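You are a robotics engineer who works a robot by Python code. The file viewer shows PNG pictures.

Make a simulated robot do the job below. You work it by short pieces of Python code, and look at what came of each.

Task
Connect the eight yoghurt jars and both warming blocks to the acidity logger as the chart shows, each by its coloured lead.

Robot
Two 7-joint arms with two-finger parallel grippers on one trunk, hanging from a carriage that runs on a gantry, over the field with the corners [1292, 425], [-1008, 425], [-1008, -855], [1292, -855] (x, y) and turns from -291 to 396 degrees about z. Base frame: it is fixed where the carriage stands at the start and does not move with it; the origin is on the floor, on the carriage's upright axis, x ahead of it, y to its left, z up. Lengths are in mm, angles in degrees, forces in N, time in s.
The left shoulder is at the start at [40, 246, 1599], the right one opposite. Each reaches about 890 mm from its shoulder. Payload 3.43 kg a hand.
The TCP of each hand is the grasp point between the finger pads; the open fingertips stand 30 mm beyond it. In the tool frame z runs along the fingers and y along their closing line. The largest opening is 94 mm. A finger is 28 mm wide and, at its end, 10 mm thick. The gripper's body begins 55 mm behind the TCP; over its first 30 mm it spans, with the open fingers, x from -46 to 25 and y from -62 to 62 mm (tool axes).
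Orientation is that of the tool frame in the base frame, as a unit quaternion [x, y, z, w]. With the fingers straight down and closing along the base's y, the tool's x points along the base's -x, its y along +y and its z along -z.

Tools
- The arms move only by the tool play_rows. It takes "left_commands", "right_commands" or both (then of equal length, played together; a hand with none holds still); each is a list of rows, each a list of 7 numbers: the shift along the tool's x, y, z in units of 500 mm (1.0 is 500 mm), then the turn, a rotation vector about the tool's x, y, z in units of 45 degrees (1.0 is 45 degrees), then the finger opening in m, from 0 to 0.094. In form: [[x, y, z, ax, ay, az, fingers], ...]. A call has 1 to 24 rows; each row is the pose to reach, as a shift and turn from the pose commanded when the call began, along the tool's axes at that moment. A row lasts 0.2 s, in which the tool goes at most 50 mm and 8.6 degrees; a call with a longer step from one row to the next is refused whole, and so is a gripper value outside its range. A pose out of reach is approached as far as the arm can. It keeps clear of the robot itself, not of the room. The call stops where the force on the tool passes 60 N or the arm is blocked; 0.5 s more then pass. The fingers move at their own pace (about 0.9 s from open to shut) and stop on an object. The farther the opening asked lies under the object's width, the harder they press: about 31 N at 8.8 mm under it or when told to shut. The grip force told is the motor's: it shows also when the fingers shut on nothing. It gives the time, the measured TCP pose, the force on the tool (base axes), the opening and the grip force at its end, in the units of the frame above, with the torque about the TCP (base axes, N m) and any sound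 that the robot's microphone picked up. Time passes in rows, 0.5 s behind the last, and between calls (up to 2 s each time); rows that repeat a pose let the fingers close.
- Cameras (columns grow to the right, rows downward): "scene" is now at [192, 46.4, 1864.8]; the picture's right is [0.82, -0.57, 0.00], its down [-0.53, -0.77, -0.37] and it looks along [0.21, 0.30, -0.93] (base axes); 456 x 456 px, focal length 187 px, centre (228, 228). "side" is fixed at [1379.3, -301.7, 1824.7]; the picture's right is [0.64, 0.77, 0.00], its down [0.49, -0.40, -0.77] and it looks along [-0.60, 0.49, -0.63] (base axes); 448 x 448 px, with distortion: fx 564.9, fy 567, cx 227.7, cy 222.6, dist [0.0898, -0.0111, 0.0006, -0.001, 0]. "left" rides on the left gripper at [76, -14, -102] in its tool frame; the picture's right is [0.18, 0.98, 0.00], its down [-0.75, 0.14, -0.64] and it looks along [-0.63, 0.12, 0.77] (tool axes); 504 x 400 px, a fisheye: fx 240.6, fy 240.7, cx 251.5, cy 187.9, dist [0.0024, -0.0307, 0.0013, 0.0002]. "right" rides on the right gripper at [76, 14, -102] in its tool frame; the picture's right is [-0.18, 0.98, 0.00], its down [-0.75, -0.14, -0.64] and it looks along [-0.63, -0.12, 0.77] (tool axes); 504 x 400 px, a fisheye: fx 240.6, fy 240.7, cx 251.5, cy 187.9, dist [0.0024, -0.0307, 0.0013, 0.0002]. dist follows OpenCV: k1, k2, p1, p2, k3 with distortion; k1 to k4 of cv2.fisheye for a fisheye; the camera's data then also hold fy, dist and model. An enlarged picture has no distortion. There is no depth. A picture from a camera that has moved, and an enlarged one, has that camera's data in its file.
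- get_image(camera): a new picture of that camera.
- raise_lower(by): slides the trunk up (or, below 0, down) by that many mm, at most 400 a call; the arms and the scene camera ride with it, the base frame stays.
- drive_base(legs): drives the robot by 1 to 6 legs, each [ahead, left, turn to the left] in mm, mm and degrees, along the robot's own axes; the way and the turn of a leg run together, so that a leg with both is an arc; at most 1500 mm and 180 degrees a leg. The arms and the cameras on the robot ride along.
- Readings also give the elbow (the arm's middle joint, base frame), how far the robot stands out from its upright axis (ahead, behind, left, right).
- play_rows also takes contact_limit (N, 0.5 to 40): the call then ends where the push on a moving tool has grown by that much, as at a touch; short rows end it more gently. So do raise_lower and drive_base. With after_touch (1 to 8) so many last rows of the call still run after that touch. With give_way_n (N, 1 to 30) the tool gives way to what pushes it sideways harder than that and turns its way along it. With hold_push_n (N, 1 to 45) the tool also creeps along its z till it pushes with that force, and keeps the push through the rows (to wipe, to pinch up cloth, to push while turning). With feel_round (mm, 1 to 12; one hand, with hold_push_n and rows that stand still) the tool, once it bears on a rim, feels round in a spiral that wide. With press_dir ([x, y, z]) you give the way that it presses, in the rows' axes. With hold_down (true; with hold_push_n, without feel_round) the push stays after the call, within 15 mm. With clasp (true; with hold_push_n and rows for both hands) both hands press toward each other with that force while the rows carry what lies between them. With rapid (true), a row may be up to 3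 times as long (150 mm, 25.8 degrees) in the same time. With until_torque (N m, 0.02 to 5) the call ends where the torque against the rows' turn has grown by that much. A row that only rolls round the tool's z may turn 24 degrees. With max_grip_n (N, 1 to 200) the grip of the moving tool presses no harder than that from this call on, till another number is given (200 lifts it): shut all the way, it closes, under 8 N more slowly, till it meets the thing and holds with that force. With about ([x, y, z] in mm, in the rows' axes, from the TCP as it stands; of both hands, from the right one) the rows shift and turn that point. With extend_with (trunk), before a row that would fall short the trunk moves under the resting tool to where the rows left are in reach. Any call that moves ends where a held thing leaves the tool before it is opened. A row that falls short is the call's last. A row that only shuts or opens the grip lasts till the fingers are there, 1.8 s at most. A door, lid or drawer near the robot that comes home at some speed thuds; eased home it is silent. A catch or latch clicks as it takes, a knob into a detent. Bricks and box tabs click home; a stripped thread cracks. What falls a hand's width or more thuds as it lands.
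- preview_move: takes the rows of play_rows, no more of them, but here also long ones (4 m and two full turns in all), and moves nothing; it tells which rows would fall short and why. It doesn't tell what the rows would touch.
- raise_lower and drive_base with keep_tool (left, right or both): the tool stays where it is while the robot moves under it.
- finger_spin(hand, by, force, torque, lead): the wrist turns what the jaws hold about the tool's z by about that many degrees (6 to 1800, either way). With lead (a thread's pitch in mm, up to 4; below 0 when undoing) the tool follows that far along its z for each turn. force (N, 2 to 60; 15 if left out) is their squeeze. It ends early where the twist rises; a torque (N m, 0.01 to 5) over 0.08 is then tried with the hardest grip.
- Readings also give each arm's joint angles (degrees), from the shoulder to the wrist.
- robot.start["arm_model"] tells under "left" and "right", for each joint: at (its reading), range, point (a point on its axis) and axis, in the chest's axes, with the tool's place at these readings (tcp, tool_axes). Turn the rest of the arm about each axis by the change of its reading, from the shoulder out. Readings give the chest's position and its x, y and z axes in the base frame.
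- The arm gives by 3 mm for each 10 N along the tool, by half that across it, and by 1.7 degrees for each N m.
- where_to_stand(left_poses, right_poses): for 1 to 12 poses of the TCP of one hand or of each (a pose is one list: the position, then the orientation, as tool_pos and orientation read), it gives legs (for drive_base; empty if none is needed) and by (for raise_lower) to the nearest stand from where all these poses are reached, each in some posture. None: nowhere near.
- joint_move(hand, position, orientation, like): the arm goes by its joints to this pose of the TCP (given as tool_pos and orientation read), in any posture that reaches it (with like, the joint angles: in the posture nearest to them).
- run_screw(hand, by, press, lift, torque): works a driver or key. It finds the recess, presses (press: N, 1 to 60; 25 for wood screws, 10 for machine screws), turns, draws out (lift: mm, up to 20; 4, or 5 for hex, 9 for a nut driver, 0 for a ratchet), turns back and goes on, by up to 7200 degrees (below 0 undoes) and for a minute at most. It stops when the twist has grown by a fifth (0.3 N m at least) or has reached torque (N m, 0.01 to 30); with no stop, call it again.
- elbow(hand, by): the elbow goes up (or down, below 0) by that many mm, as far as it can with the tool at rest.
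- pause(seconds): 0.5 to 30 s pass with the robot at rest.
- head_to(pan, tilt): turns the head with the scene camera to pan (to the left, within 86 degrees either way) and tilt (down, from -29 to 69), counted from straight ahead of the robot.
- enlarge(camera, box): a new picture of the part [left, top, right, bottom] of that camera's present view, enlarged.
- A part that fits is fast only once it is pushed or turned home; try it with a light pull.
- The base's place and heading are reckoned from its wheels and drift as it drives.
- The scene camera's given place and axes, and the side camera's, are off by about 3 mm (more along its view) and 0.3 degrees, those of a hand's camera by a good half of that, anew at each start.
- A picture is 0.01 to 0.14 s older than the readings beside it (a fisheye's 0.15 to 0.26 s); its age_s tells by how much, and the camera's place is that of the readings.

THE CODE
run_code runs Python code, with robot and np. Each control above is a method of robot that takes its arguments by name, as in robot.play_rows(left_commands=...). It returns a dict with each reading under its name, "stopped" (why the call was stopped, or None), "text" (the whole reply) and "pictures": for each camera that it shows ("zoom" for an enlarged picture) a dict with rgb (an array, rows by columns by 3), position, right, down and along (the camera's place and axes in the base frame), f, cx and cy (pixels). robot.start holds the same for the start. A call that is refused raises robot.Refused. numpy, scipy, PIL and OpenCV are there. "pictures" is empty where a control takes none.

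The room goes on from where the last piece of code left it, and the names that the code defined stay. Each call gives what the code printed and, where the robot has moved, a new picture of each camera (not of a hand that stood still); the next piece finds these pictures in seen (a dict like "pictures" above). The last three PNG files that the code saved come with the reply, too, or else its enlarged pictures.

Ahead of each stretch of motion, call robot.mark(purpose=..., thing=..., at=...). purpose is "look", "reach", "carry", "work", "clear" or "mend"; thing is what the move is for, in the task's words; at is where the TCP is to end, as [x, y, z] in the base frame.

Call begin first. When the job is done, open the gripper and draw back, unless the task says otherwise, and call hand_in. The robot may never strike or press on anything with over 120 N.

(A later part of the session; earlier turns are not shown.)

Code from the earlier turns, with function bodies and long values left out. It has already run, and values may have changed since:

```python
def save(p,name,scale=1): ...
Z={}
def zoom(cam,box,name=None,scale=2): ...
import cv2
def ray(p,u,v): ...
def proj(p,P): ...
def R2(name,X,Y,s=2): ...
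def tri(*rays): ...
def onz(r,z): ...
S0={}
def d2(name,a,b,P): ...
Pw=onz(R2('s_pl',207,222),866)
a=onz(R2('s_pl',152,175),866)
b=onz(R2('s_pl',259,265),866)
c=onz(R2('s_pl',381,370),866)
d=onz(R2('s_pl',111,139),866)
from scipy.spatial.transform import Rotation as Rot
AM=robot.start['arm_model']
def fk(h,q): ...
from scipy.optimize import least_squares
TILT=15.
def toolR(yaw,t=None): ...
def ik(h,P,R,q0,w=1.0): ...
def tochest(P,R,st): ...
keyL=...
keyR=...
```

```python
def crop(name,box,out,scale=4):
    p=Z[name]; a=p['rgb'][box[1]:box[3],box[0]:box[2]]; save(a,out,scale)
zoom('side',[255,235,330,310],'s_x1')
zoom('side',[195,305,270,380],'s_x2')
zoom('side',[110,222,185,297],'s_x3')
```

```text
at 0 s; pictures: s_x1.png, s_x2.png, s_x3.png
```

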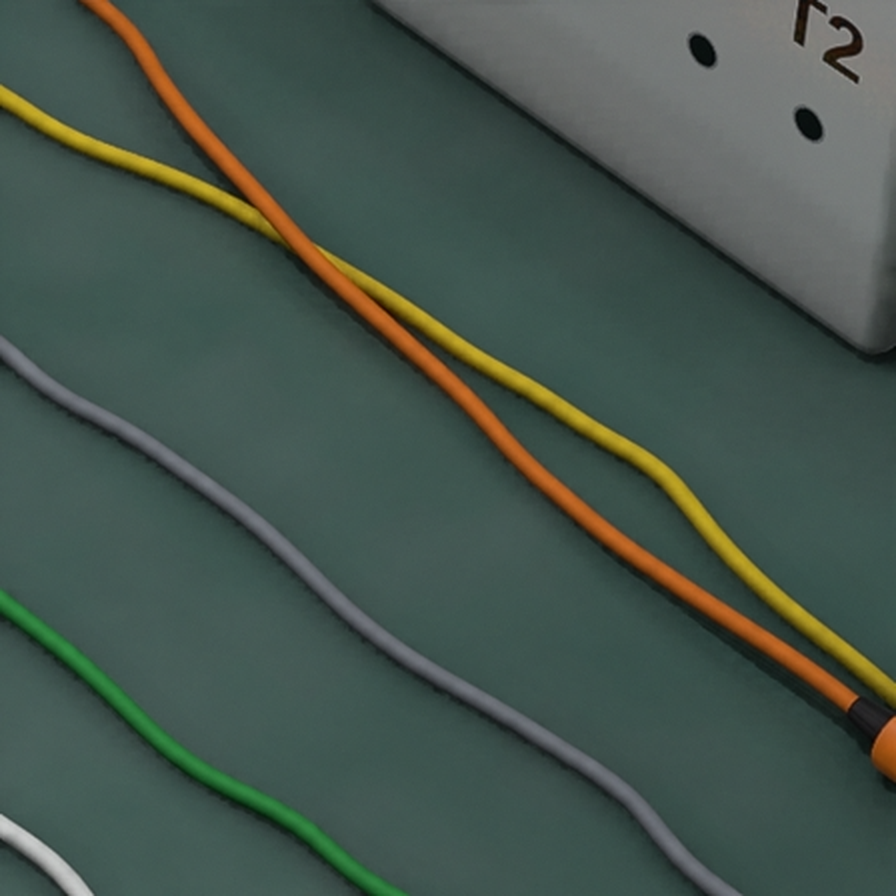

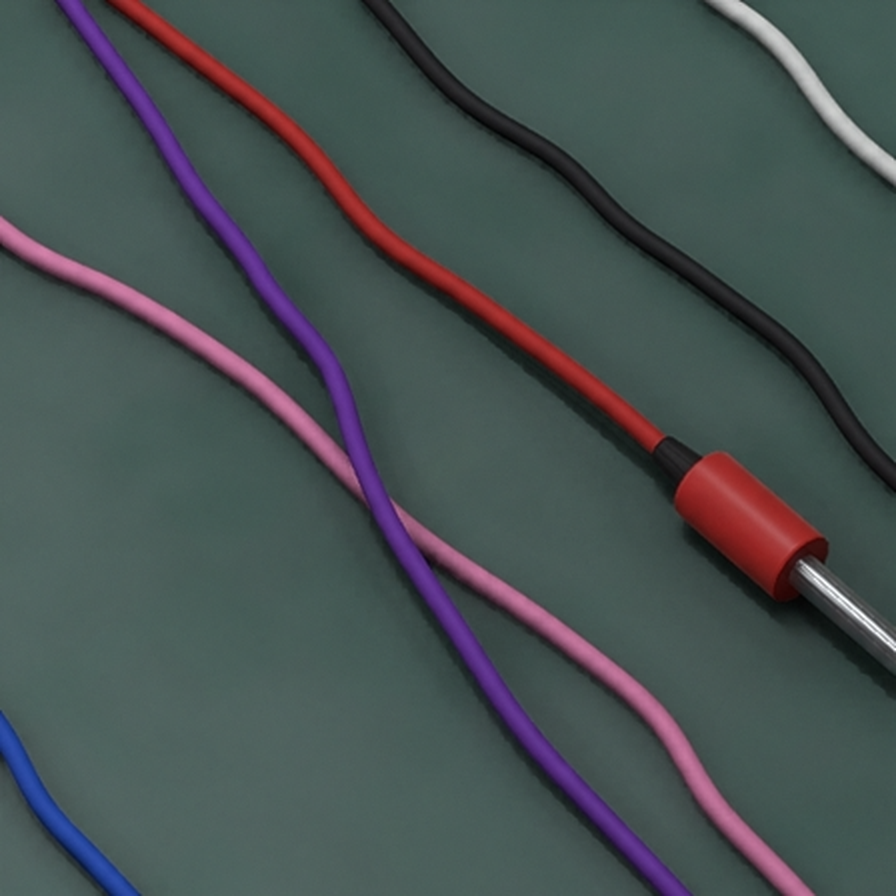

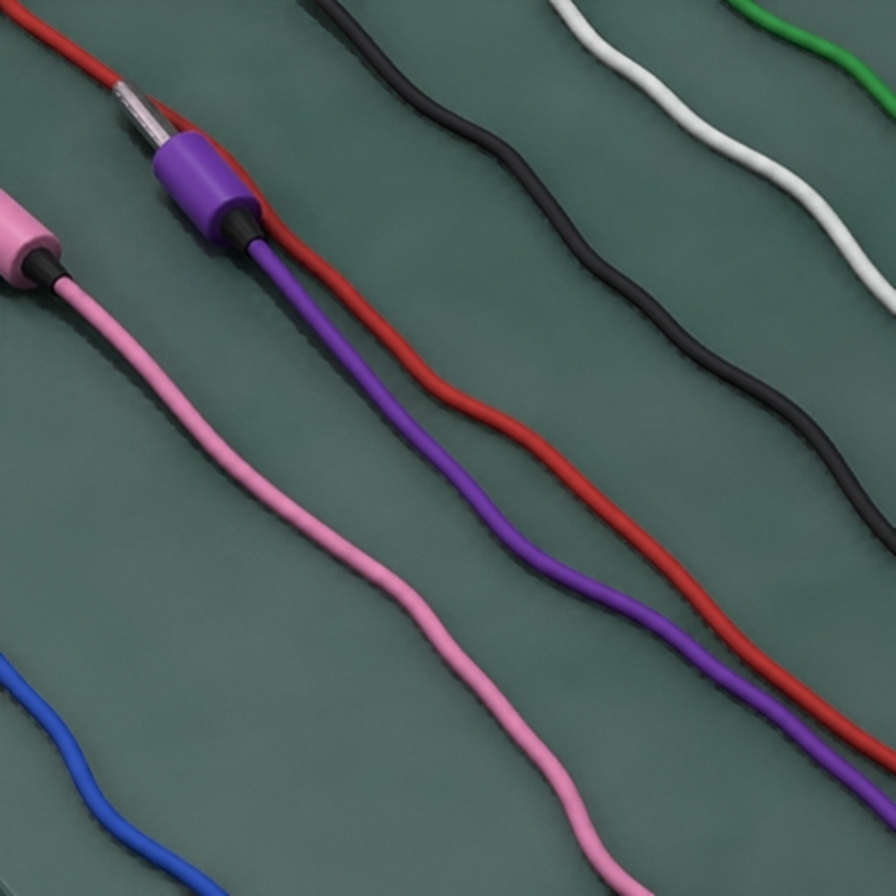

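```python
def projN(p,P):
    d=P-p['position']; c=np.stack([d@p['right'],d@p['down'],d@p['along']],-1)
    m=p.get('model')
    if m=='fisheye':
        r=np.hypot(c[...,0],c[...,1])+1e-9; th=np.arctan2(r,c[...,2]); k=p['dist']
        thd=th*(1+k[0]*th**2+k[1]*th**4+k[2]*th**6+k[3]*th**8); x,y=c[...,0]/r*thd,c[...,1]/r*thd
    else:
        x,y=c[...,0]/c[...,2],c[...,1]/c[...,2]
        if m=='radial':
            k=p['dist']; r2=x*x+y*y; s=1+k[0]*r2+k[1]*r2*r2
            x,y=x*s+2*k[2]*x*y+k[3]*(r2+2*x*x),y*s+k[2]*(r2+2*y*y)+2*k[3]*x*y
    return x*p['f']+p['cx'],y*p.get('fy',p['f'])+p['cy']
def topmap(ps,x0,x1,y0,y1,z,res=1.0,name=None,grid=50):
    xs=np.arange(x0,x1,res); ys=np.arange(y1,y0,-res); X,Y=np.meshgrid(xs,ys); P=np.stack([X,Y,np.full_like(X,z,dtype=float)],-1).astype(float)
    out=np.zeros(X.shape+(3,),np.uint8)
    for p in ps:
        u,v=projN(p,P); h,w=p['rgb'].shape[:2]; ok=(u>=0)&(u<=w-1)&(v>=0)&(v<=h-1)
        im=cv2.remap(p['rgb'],u.astype(np.float32),v.astype(np.float32),cv2.INTER_CUBIC); out[ok]=im[ok]
    if name:
        o=out.copy()
        if grid:
            for x in np.arange(np.ceil(x0/grid)*grid,x1,grid):
                c=int(round((x-x0)/res)); o[:,c]=(o[:,c]*.7+255*.3); cv2.putText(o,str(int(x)),(c+2,12),0,.38,(255,255,0),1)
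            for y in np.arange(np.ceil((y0+res)/grid)*grid,y1,grid):
                c=int(round((y1-y)/res)); o[c,:]=(o[c,:]*.7+255*.3); cv2.putText(o,str(int(y)),(2,c-2),0,.38,(255,255,0),1)
        save(o,name)
    return out
tiles=[zoom('side',[x,y,x+120,y+120]) for x in (45,140,235,328) for y in (140,235,328)]
Z['side_tiles0']=tiles
topmap(tiles,80,1120,60,600,862,0.8,'map_side.png')
tl=[zoom('scene',[x,y,x+76,y+76]) for x in (150,215,280) for y in (150,220)]
Z['scene_tiles0']=tl
topmap(tl,80,1120,60,600,862,0.8,'map_scene.png')
topmap(tiles,780,920,420,510,861.5,0.15,'map_or.png',10)
```

```text
at 0 s; pictures: map_side.png, map_scene.png, map_or.png
```

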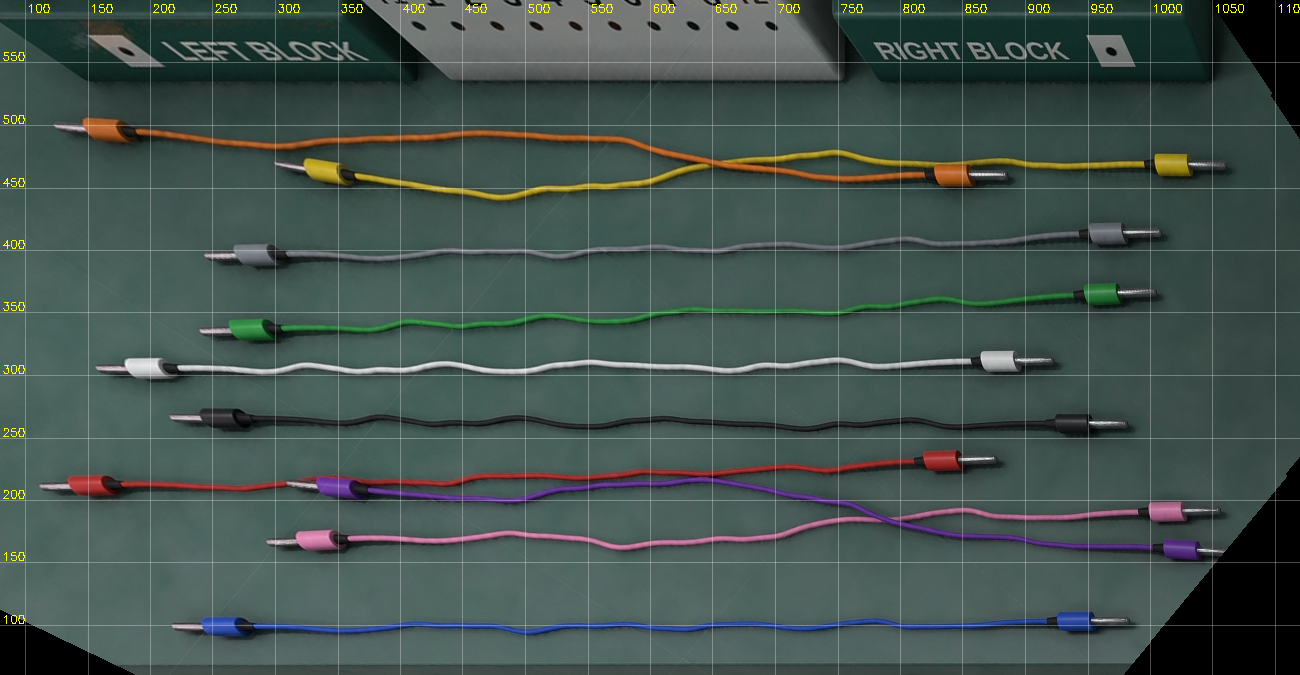

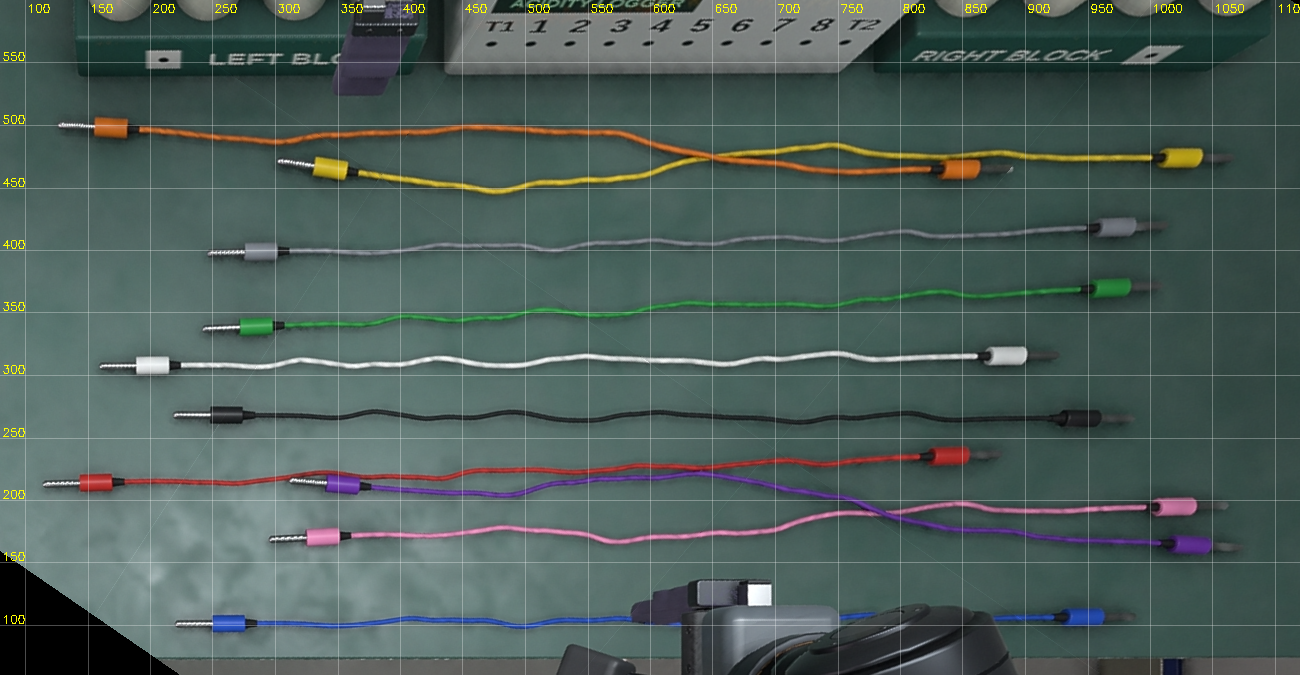

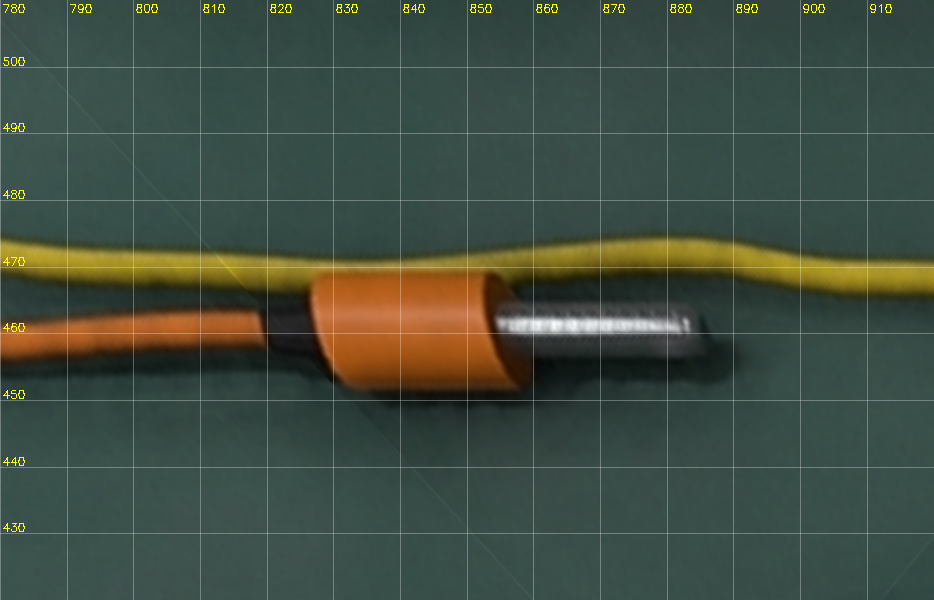

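```python
TILT=12.
def quat(R): return Rot.from_matrix(R).as_quat().tolist()
r=robot.where_to_stand(left_poses=[list(map(float,P))+quat(toolR(y)) for P,y in keyL],right_poses=[list(map(float,P))+quat(toolR(y)) for P,y in keyR])
print(r)
print([m for m in dir(robot) if not m.startswith('_')])
```

```text
{'stopped': None, 'text': 'legs: None\nby: None', 'legs': None, 'by': None, 'pictures': {}}
['Refused', 'start']
at 0 s; pictures: scene, side
```

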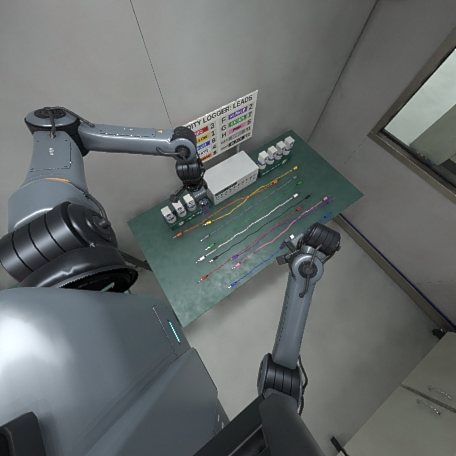

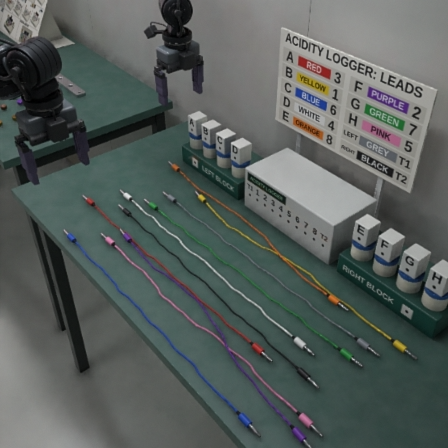

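```python
def poses(keys): return [list(map(float,P))+quat(toolR(y)) for P,y in keys]
for L,Rr in [(keyL[:8],keyR[:7]+keyR[8:]),(keyL[2:4],keyR[3:4]),(keyL[4:7],keyR[4:7]),(keyL[7:8],keyR[4:5])]:
    print(robot.where_to_stand(left_poses=poses(L),right_poses=poses(Rr))['text'])
print(robot.where_to_stand(left_poses=poses(keyL))['text'])
print(robot.where_to_stand(right_poses=poses(keyR))['text'])
```

```text
legs: [[675.0, 75.0, 0.0], [0.0, 0.0, 90.0]]
by: -200.0
legs: [[600.0, 75.0, 0.0], [0.0, 0.0, 60.0]]
by: -300.0
legs: [[600.0, 75.0, 0.0], [0.0, 0.0, 60.0]]
by: -400.0
legs: [[600.0, 75.0, 0.0], [0.0, 0.0, 60.0]]
by: -300.0
legs: [[225.0, 75.0, 0.0]]
by: -200.0
legs: [[375.0, 75.0, 0.0], [0.0, 0.0, 90.0]]
by: -300.0
at 0 s; pictures: scene, side
```

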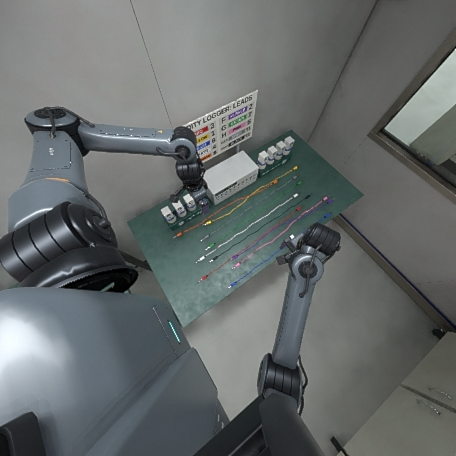

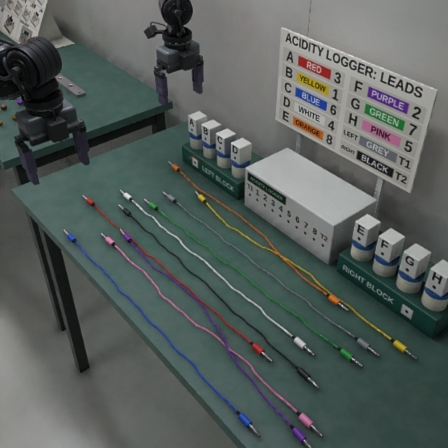

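```python
ST=dict(robot.start)
def pose(h,s=None):
    s=s or ST
    return np.array(s[h+'_tool_pos'],float),Rot.from_quat(s[h+'_orientation']).as_matrix()
def row(P0,R0,P,R,w):
    return [*map(float,R0.T@(np.array(P)-P0)/500),*map(float,Rot.from_matrix(R0.T@R).as_rotvec()/np.radians(45)),float(w)/1000]
ch=np.array(ST['chest position'])
for st in [(594,30,1480),(594,30,1400),(594,60,1440),(594,90,1480)]:
    print('==',st)
    for h,P,yaw in [('right',(460,524,930),90),('left',(729,524,930),90),('left',(262,100,888),180),('right',(940,100,888),0)]:
        p,r=tochest(P,toolR(yaw),st); P0,R0=pose(h)
        rr=robot.preview_move(**{h+'_commands':[row(P0,R0,p+ch,r,30)]})
        print(h,P,rr['text'][:400].replace('\n',' | '))
```

```text
== (594, 30, 1480)
right (460, 524, 930) right hand would fall short: row 1 (row 1: the arm would meet the robot's body; short by 165.0 mm and 9.0 degrees; another posture of the arm reaches the last pose; with extend_with the robot looks for a place from which the rows are in reach)
left (729, 524, 930) left hand would fall short: row 1 (row 1: the arm would meet the other arm; short by 253.0 mm and 5.0 degrees; the last pose is in reach with the trunk moved by -150.0 mm; with extend_with the robot looks for a place from which the rows are in reach)
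left (262, 100, 888) every row is in reach
right (940, 100, 888) every row is in reach
== (594, 30, 1400)
right (460, 524, 930) right hand would fall short: row 1 (row 1: the arm would meet the robot's body; short by 96.0 mm and 8.0 degrees; another posture of the arm reaches the last pose; with extend_with the robot looks for a place from which the rows are in reach)
left (729, 524, 930) left hand would fall short: row 1 (row 1: the arm would meet the other arm; short by 255.0 mm and 5.0 degrees; the last pose is in reach with the trunk moved by -100.0 mm; with extend_with the robot looks for a place from which the rows are in reach)
left (262, 100, 888) every row is in reach
right (940, 100, 888) right hand would fall short: row 1 (row 1: joint 6 at its end (1 is at the shoulder); short by 495.0 mm and 79.0 degrees; another posture of the arm reaches the last pose; with extend_with the robot looks for a place from which the rows are in reach)
== (594, 60, 1440)
right (460, 524, 930) right hand would fall short: row 1 (row 1: the arm would meet the robot's body; short by 127.0 mm and 9.0 degrees; another posture of the arm reaches the last pose; with extend_with the robot looks for a place from which the rows are in reach)
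left (729, 524, 930) left hand would fall short: row 1 (row 1: the arm would meet the other arm; short by 256.0 mm and 6.0 degrees; the last pose is in reach with the trunk moved by -100.0 mm; with extend_with the robot looks for a place from which the rows are in reach)
left (262, 100, 888) every row is in reach
right (940, 100, 888) every row is in reach
== (594, 90, 1480)
right (460, 524, 930) right hand would fall short: row 1 (row 1: the arm would meet the robot's body; short by 154.0 mm and 9.0 degrees; another posture of the arm reaches the last pose; with extend_with the robot looks for a place from which the rows are in reach)
left (729, 524, 930) left hand would fall short: row 1 (row 1: the arm would meet the other arm; short by 243.0 mm and 5.0 degrees; the last pose is in reach with the trunk moved by -100.0 mm; with extend_with the robot looks for a place from which the rows are in reach)
left (262, 100, 888) every row is in reach
right (940, 100, 888) every row is in reach
at 0 s; pictures: scene, side
```

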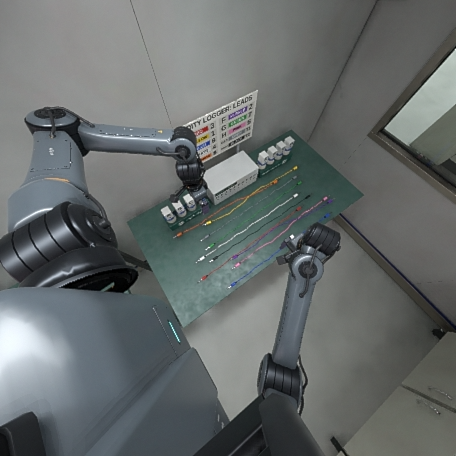

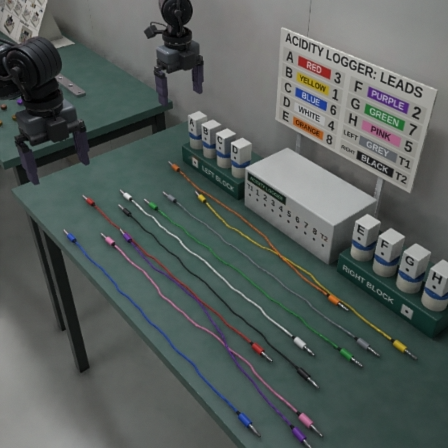

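```python
def upd(r,show=True):
    global ST
    ST={**ST,**{k:v for k,v in r.items() if k!='pictures'}}
    if show: print(r['text'])
    return r
robot.mark(purpose='reach',thing='orange lead',at=[160,380,1198])
r=upd(robot.drive_base(legs=[[521,-415,89.8]]))
r=upd(robot.head_to(pan=0,tilt=68),False)
print(ST['head pan, tilt'])
```

```text
time_s: 4.3
left_tool_pos: [163.5, 380.1, 1198.8]
left_orientation: [-0.706, 0.708, 0.0, 0.0]
left_force: [0.2, -0.3, -0.8]
left_wrist_torque: [0.01, 0.04, -0.01]
left_width: 93.9
left_grasp_force: 0.0
left_joint angles: [4.0, 80.5, -23.7, 118.1, -76.9, -17.5, 118.4]
left_elbow: [21.1, 144.7, 1533.2]
right_tool_pos: [561.5, 530.6, 1230.3]
right_orientation: [-0.706, 0.708, 0.0, 0.0]
right_force: [-0.2, 0.4, -1.0]
right_wrist_torque: [-0.02, -0.01, -0.02]
right_width: 93.7
right_grasp_force: 0.1
right_joint angles: [22.6, -9.9, -37.8, 89.8, 15.5, -114.4, 24.3]
right_elbow: [766.8, 259.7, 1303.9]
trunk travel left (down, up): [-752.0, 29.0]
robot x, y, heading: [595.1, 70.1, 90.1]
stands out: [513.0, 94.0, 654.0, 312.0]
chest position: [596.4, 68.3, 1599.5]
chest axes: [[0.003, 1.0, -0.0001], [-1.0, 0.003, 0.0001], [0.0001, 0.0001, 1.0]]
head pan, tilt: [55.4, 68.4]
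cut short: leg 1
[0.1, 68.0]
at 6 s; pictures: scene, right, left, side
```

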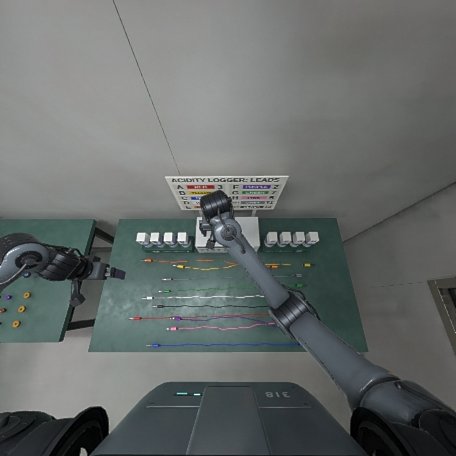

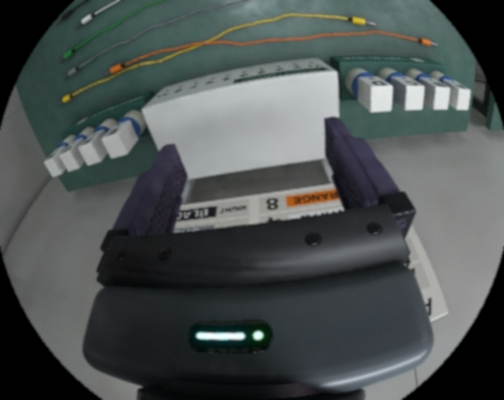

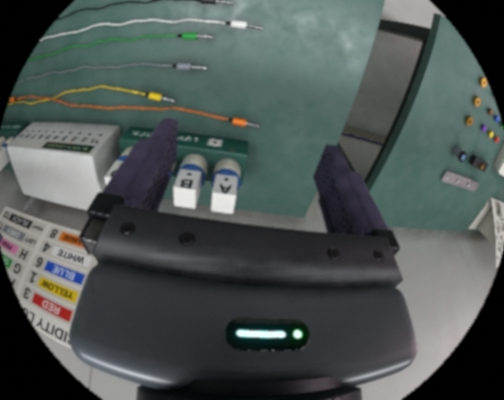

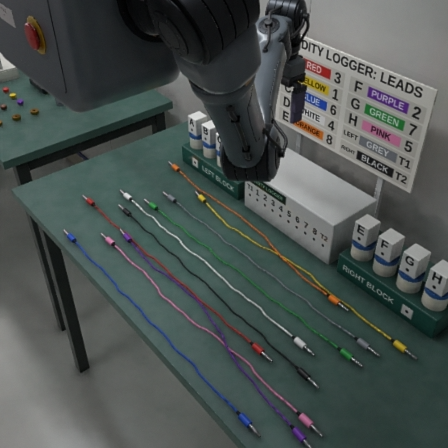

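```python
print(onz(ray(seen['side'],75,110),1300),onz(ray(seen['side'],75,110),1350),onz(ray(seen['side'],75,110),1400))
p=zoom('left',[140,15,280,155],'l1')
print({a:(b if a!='rgb' else b.shape) for a,b in p.items()})
zoom('right',[160,10,340,130],'r1')
zoom('scene',[128,225,204,301],'c1')
```

```text
[ 436.3   99.8 1300. ] [ 526.2   61.6 1350. ] [ 616.    23.3 1400. ]
{'position': array([ 176.7,  304.2, 1301.7]), 'right': array([-1. , -0.2,  0. ]), 'down': array([-0.1,  0.8,  0.6]), 'along': array([-0.1,  0.6, -0.8]), 'f': 590.7, 'cx': 397.5, 'cy': 585.5, 'age_s': 0.184, 'rgb': (504, 504, 3)}
at 6 s; pictures: l1.png, r1.png, c1.png
```

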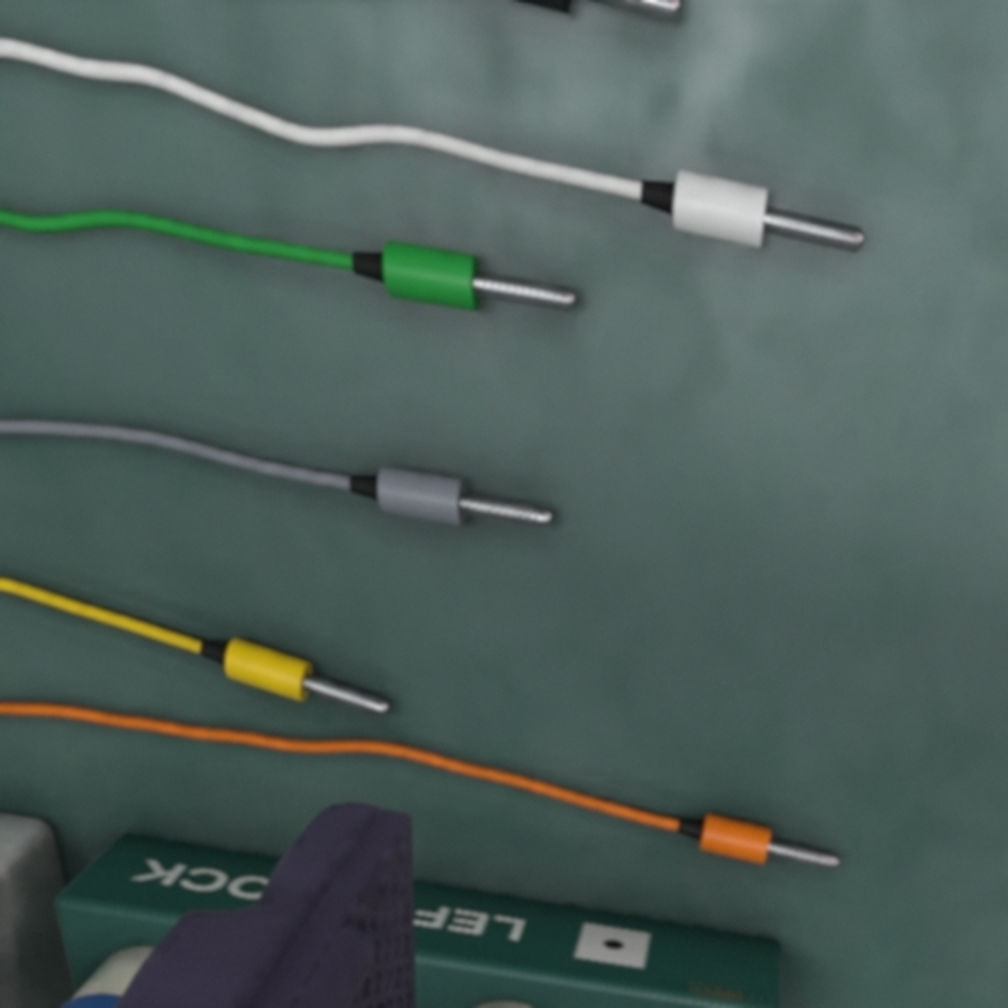

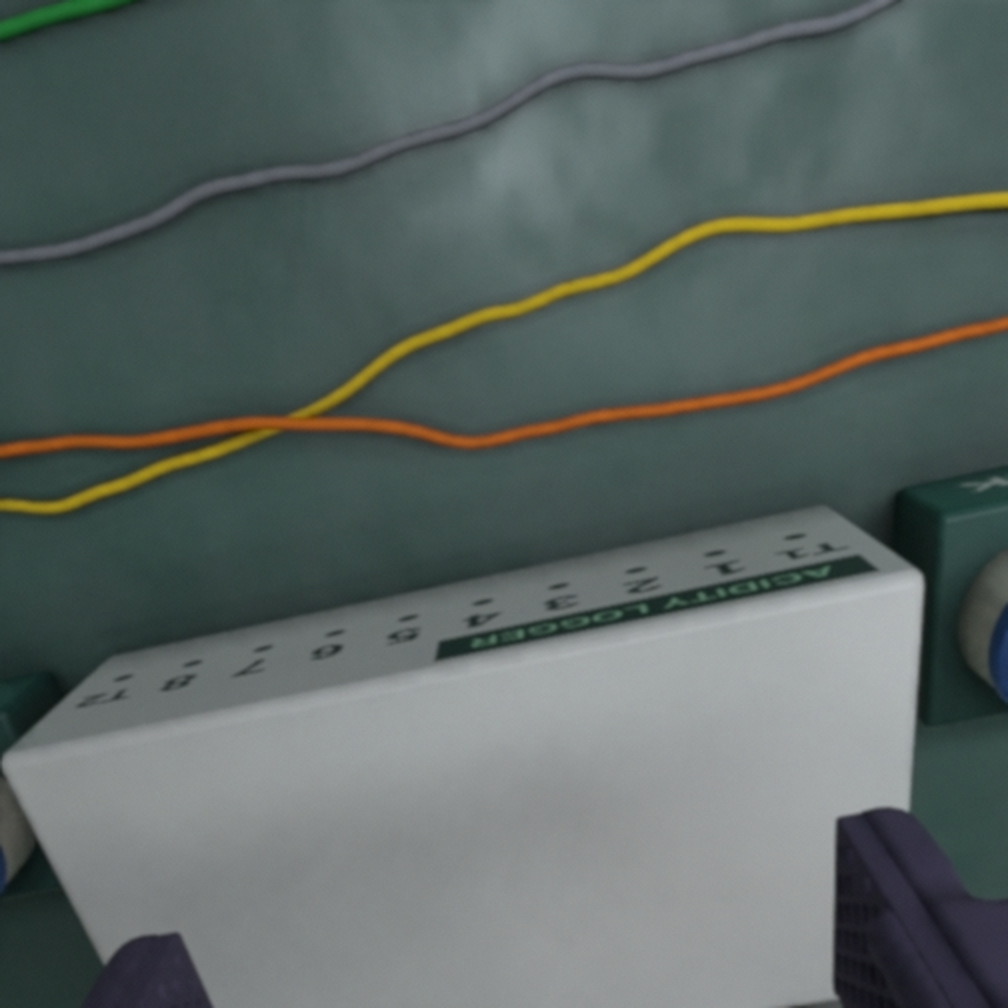

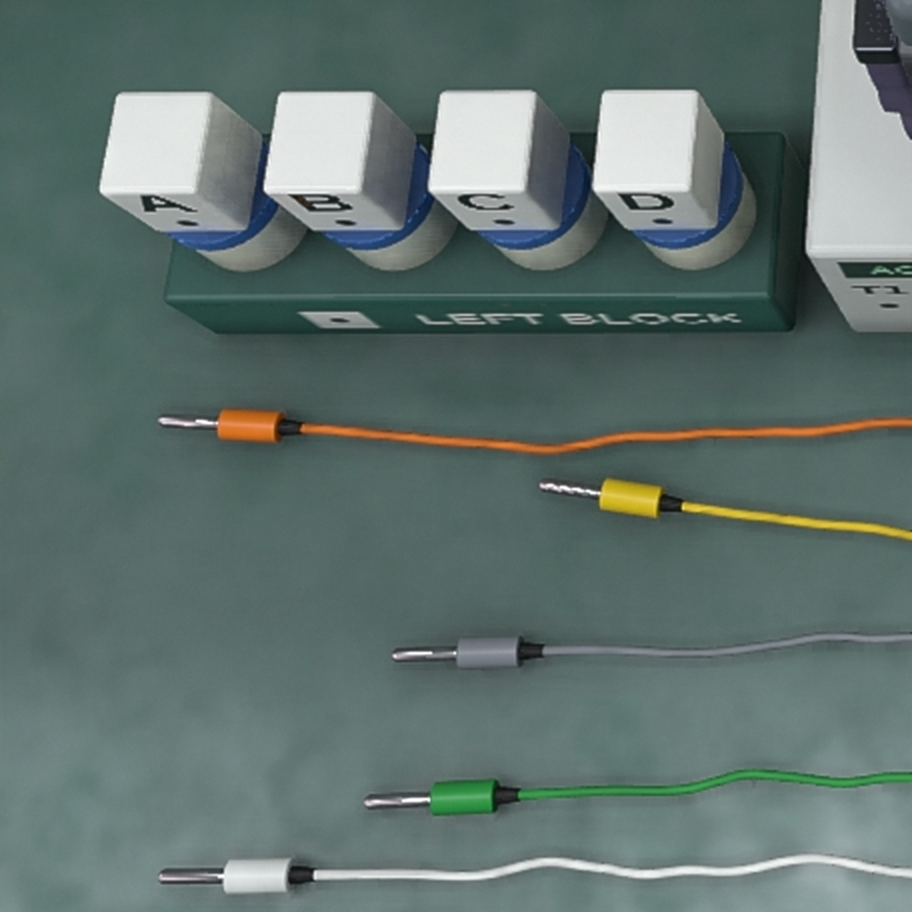

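```python
def onp(r,ax,v): o,d=r; return o+d*(v-o[ax])/d[ax]
T0=np.array([310,434.3,1197.9])
for nm,q in [('rail fl',(378,484)),('rail fr',(735,372)),('motor fl',(562,452)),('motor fr',(673,418)),('motor bl',(503,420))]:
    print(nm,onz(R2('s_lf',*q),1252.9)-T0)
for nm,q in [('housing r',(722,270)),('housing r top',(720,170))]:
    print(nm,onp(R2('s_lf',*q),0,310+15)-T0)
print('housing l',onp(R2('s_lf',243,300),0,310-20)-T0,onp(R2('s_lf',240,215),0,310-20)-T0)
print('finger tip',onz(R2('s_lf',648,667),1167.9)-T0,onz(R2('s_lf',722,710),1167.9)-T0,onz(R2('s_lf',370,840),1167.9)-T0,onz(R2('s_lf',340,848),1167.9)-T0,onz(R2('s_lf',268,808),1167.9)-T0)
# jars
print('cap A top corners',[onz(R2('c1',*q),1014) for q in [(101,192),(197,192),(119,93),(211,93)]])
print('jar front bottom',onz(R2('c1',243,270),914),onz(R2('c1',695,268),914),onz(R2('c1',756,208),914))
print('sockets c1',[onz(R2('c1',*q),z) for q,z in [((186,223),975.7),((345,222),975.7),((505,221),975.7),((662,221),975.7),((340,320),885.7),((888,305),906.8)]])
print('l1',onz(R2('l1',613,944),885.7),'r1',onz(R2('r1',795,537),906.8),onz(R2('r1',124,678),906.8))
for k,a,b in [('orange',(735,839),(249,425)),('yellow',(267,670),(631,497)),('grey',(420,496),(490,652)),('green',(430,275),(464,797)),('white',(720,209),(257,875))]:
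    print(k,onz(R2('l1',*a),864.5),onz(R2('c1',*b),864.5),tri(R2('l1',*a),R2('c1',*b)))
```

```text
rail fl [ 19. -45.  55.]
rail fr [22.  46.8 55. ]
motor fl [30.9 -6.1 55. ]
motor fr [32.3 22.3 55. ]
motor bl [10.  -6.2 55. ]
housing r [15.  49.4 75. ]
housing r top [15.  49.8 97. ]
housing l [-20.  -49.8  83.7] [-20.  -48.8 101.9]
finger tip [-17.9  49.2 -30. ] [ 10.   49.1 -30. ] [ 10.2 -47.8 -30. ] [  9.1 -54.9 -30. ] [-16.3 -56.5 -30. ]
cap A top corners [array([ 160.5,  562.6, 1014. ]), array([ 198.7,  562.5, 1014. ]), array([ 160.1,  604.6, 1014. ]), array([ 197.4,  604.6, 1014. ])]
jar front bottom [178.  559.1 914. ] [376.3 559.8 914. ] [401.  587.3 914. ]
sockets c1 [array([178.4, 561.5, 975.7]), array([244.2, 561.9, 975.7]), array([310.3, 562.2, 975.7]), array([375.3, 562.2, 975.7]), array([212.6, 544. , 885.7]), array([460.8, 545. , 906.8])]
l1 [205.6 543.9 885.7] r1 [459.1 546.8 906.8] [725.7 546.9 906.8]
orange [164.1 501.5 864.5] [170.3 501.2 864.5] (array([164.5, 505. , 853.4]), [1.5, 1.5])
yellow [337.4 468.7 864.5] [345.1 468.8 864.5] (array([341.8, 471.9, 853. ]), [1.1, 1.1])
grey [282.7 403.2 864.5] [290.3 402.  864.5] (array([286. , 404.7, 851.7]), [1.3, 1.3])
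green [278.7 343.9 864.5] [286.3 342.4 864.5] (array([281.9, 344.2, 850.9]), [1.0, 1.0])
white [196.7 313.5 864.5] [203.5 311.6 864.5] (array([197.4, 312.9, 849. ]), [0.9, 0.9])
at 6 s; pictures: none, as the robot has not moved
```

```python
def chestT(s=None):
    s=s or ST
    return np.array(s['chest position'],float),np.array(s['chest axes'],float).T
def ik2(h,P,R,q0=None,dz=0,j2=25):
    c,Rc=chestT(); c=c+[0,0,dz]; p=Rc.T@(np.array(P,float)-c); r=Rc.T@R
    rg=np.array(AM[h]['range']); mid=rg.mean(1); half=(rg[:,1]-rg[:,0])/2
    def res(q):
        pp,rr,_,_=fk(h,q)
        return np.r_[(pp-p),Rot.from_matrix(rr@r.T).as_rotvec()*300,((q-mid)/half)**3,(q[1]-j2)/40]
    q0=np.array([10,30,-30,85,0,-75,60.]) if q0 is None else q0
    s=least_squares(res,np.clip(q0,rg[:,0]+1,rg[:,1]-1),bounds=(rg[:,0],rg[:,1]),max_nfev=60)
    return s.x,round(np.linalg.norm(s.fun[:6]),1),Rc@fk(h,s.x)[2][3]+c
for h,P,yaw in [('left',(170,450,1160),180),('right',(840,440,1160),0)]:
    P0,R0=pose(h)
    print(h,robot.preview_move(**{h+'_commands':[row(P0,R0,P,toolR(yaw),34)]})['text'])
    print(ik2(h,P,toolR(yaw)))
for h,P,yaw in [('left',(170,500,888),180),('left',(699,524,930),90),('left',(729,524,930),90),('left',(210,524,910),90),('right',(814,540,1000),90),('right',(844,464,888),0),('right',(460,524,930),90)]:
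    print(h,P,ik2(h,P,toolR(yaw),dz=-170))
```

```text
left left hand would fall short: row 1 (row 1: joint 5, 7 at its end (1 is at the shoulder); short by 32.0 mm and 37.0 degrees; another posture of the arm reaches the last pose; with extend_with the robot looks for a place from which the rows are in reach)
(array([  -6.8,   19.7,    3.6,  110.2,   30.1, -106.1,   59.7]), np.float64(0.0), array([ 234.3,  102.9, 1279.8]))
right every row is in reach
(array([  -1.8,   22.1,  -26. ,  116.4,   22.8, -111.9,   95.5]), np.float64(0.0), array([ 957.9,  125.7, 1279.8]))
left (170, 500, 888) (array([  1.1,  11.8,   6.6,  87.7,  15.1, -88.7,  68.3]), np.float64(0.0), array([ 277.8,  147. , 1099.3]))
left (699, 524, 930) (array([ 25.2,  -8.3, -46.1,  69.6, -35.2, -83.4,  81.7]), np.float64(0.0), array([ 422. ,  269.8, 1138.2]))
left (729, 524, 930) (array([ 28.6, -11.8, -49. ,  63.2, -35.3, -81.3,  85. ]), np.float64(0.0), array([ 443.4,  283.5, 1152.5]))
left (210, 524, 910) (array([  5.4,   8.7,  25.5,  87.4, -65.4, -78.3,  40.3]), np.float64(0.0), array([ 286.1,  168.6, 1100.8]))
right (814, 540, 1000) (array([  6.5,   9.3, -20.3, 105.6,  44. , -99.8, -22.5]), np.float64(0.0), array([ 887.3,  174.8, 1098.9]))
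right (844, 464, 888) (array([ -0.4,  15.8, -27.2,  96.7,  34.6, -95.6,  82.7]), np.float64(0.0), array([ 921.3,  133.4, 1099.4]))
right (460, 524, 930) (array([ 29.2, -12.6, -49.7,  61.9, -35. , -80.9,  85.1]), np.float64(0.0), array([ 746.2,  284.5, 1155.3]))
at 6 s; pictures: scene, side
```

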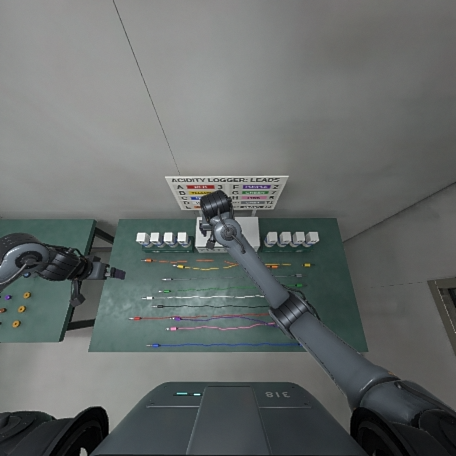

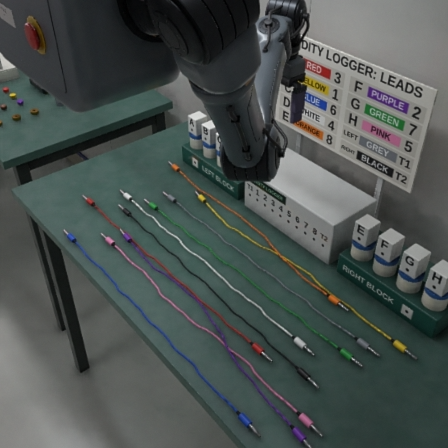

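```python
robot.mark(purpose='reach',thing='orange lead',at=[175,465,1150])
q=ik2('left',(175,465,1150),toolR(180))[0]
r=upd(robot.joint_move(hand='left',position=[175,465,1150],orientation=quat(toolR(180)),like=q.tolist()),False)
robot.mark(purpose='reach',thing='orange lead',at=[835,450,1150])
q=ik2('right',(835,450,1150),toolR(0,5))[0]
r=upd(robot.joint_move(hand='right',position=[835,450,1150],orientation=quat(toolR(0,5)),like=q.tolist()),False)
print(r['stopped'],ST['left_tool_pos'],ST['right_tool_pos'])
robot.mark(purpose='reach',thing='orange lead',at=[175,465,980])
r=upd(robot.raise_lower(by=-170))
```

```text
None [175.2, 464.5, 1150.8] [835.1, 450.9, 1149.5]
time_s: 13.6
left_tool_pos: [173.4, 465.2, 981.0]
left_orientation: [0.994, -0.002, -0.105, 0.0]
left_force: [0.4, 0.3, -0.6]
left_wrist_torque: [0.02, 0.01, 0.0]
left_width: 93.9
left_grasp_force: 0.1
left_joint angles: [-4.3, 19.3, 1.9, 106.5, 30.4, -104.6, 59.9]
left_elbow: [237.0, 115.0, 1110.4]
right_tool_pos: [834.9, 450.0, 981.2]
right_orientation: [-0.001, 0.999, 0.002, 0.043]
right_force: [0.0, 0.4, -0.2]
right_wrist_torque: [0.02, -0.04, 0.0]
right_width: 93.7
right_grasp_force: 0.0
right_joint angles: [-2.3, 17.5, -22.6, 113.6, 34.0, -109.5, 81.0]
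right_elbow: [933.7, 124.1, 1103.1]
trunk travel left (down, up): [-582.0, 199.0]
robot x, y, heading: [595.2, 70.3, 90.1]
stands out: [457.0, 94.0, 456.0, 409.0]
chest position: [599.2, 69.3, 1430.5]
chest axes: [[0.0028, 1.0, 0.0], [-1.0, 0.0028, 0.0], [0.0, 0.0, 1.0]]
head pan, tilt: [0.1, 68.0]
at 14 s; pictures: scene, right, left, side
```

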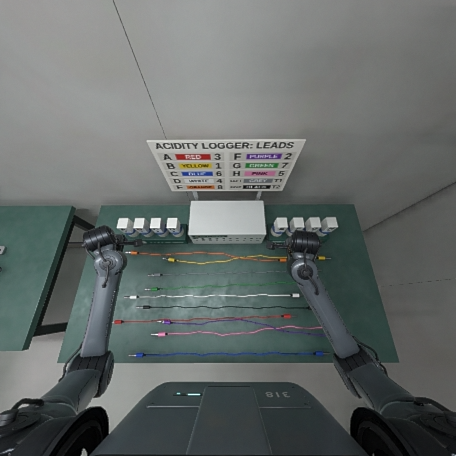

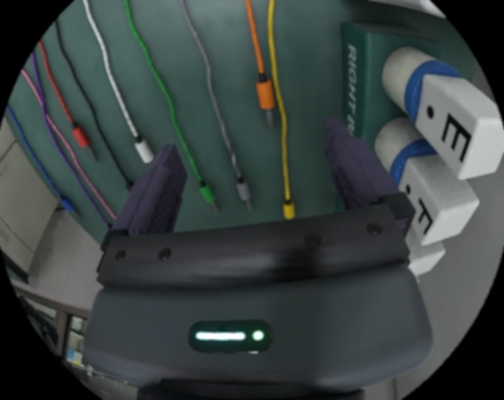

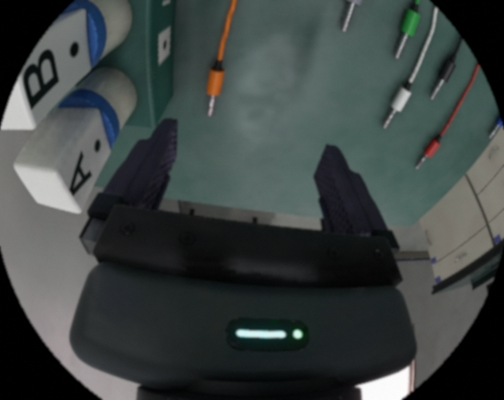

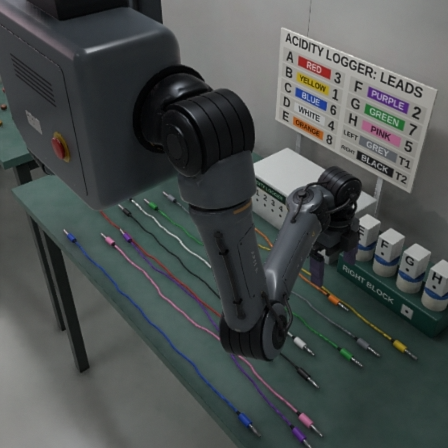

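```python
def zoomP(cam,P,half,name=None,base=None,scale=2):
    p=base or seen[cam]; u,v=proj(p,P); H,W=p['rgb'].shape[:2]
    u=np.clip(u,half,W-half); v=np.clip(v,half,H-half)
    z=zoom(cam,[round(u-half),round(v-half),round(u+half),round(v+half)],name,scale)
    z['st']=dict(ST); z['cam']=cam
    return z
zoomP('left',(166,501,864.5),45,'l2')
zoomP('right',(844,464,864.5),45,'r2')
z=zoom('left',[150,90,350,200],'l2f');
for h in('left','right'):
    P,R=pose(h); p=seen[h]; print(h,R.T@(p['position']-P),np.round(R.T@p['along'],4).tolist(),np.round(R.T@p['right'],4).tolist())
    P,R=pose(h,robot.start); p=robot.start['pictures'][h]; print(h,R.T@(p['position']-P),np.round(R.T@p['along'],4).tolist(),np.round(R.T@p['right'],4).tolist())
```

```text
left [  78.3  -16.1 -103.9] [-0.6294, 0.1217, 0.7675] [0.186, 0.9826, -0.0032]
left [  75.5  -12.5 -104. ] [-0.63, 0.119, 0.7674] [0.1848, 0.9828, -0.0008]
right [  76.9   16.5 -100.6] [-0.6284, -0.1185, 0.7688] [-0.1835, 0.9831, 0.0016]
right [  77.    15.4 -101.2] [-0.6284, -0.1163, 0.7692] [-0.1811, 0.9835, 0.0008]
at 14 s; pictures: l2.png, r2.png, l2f.png
```

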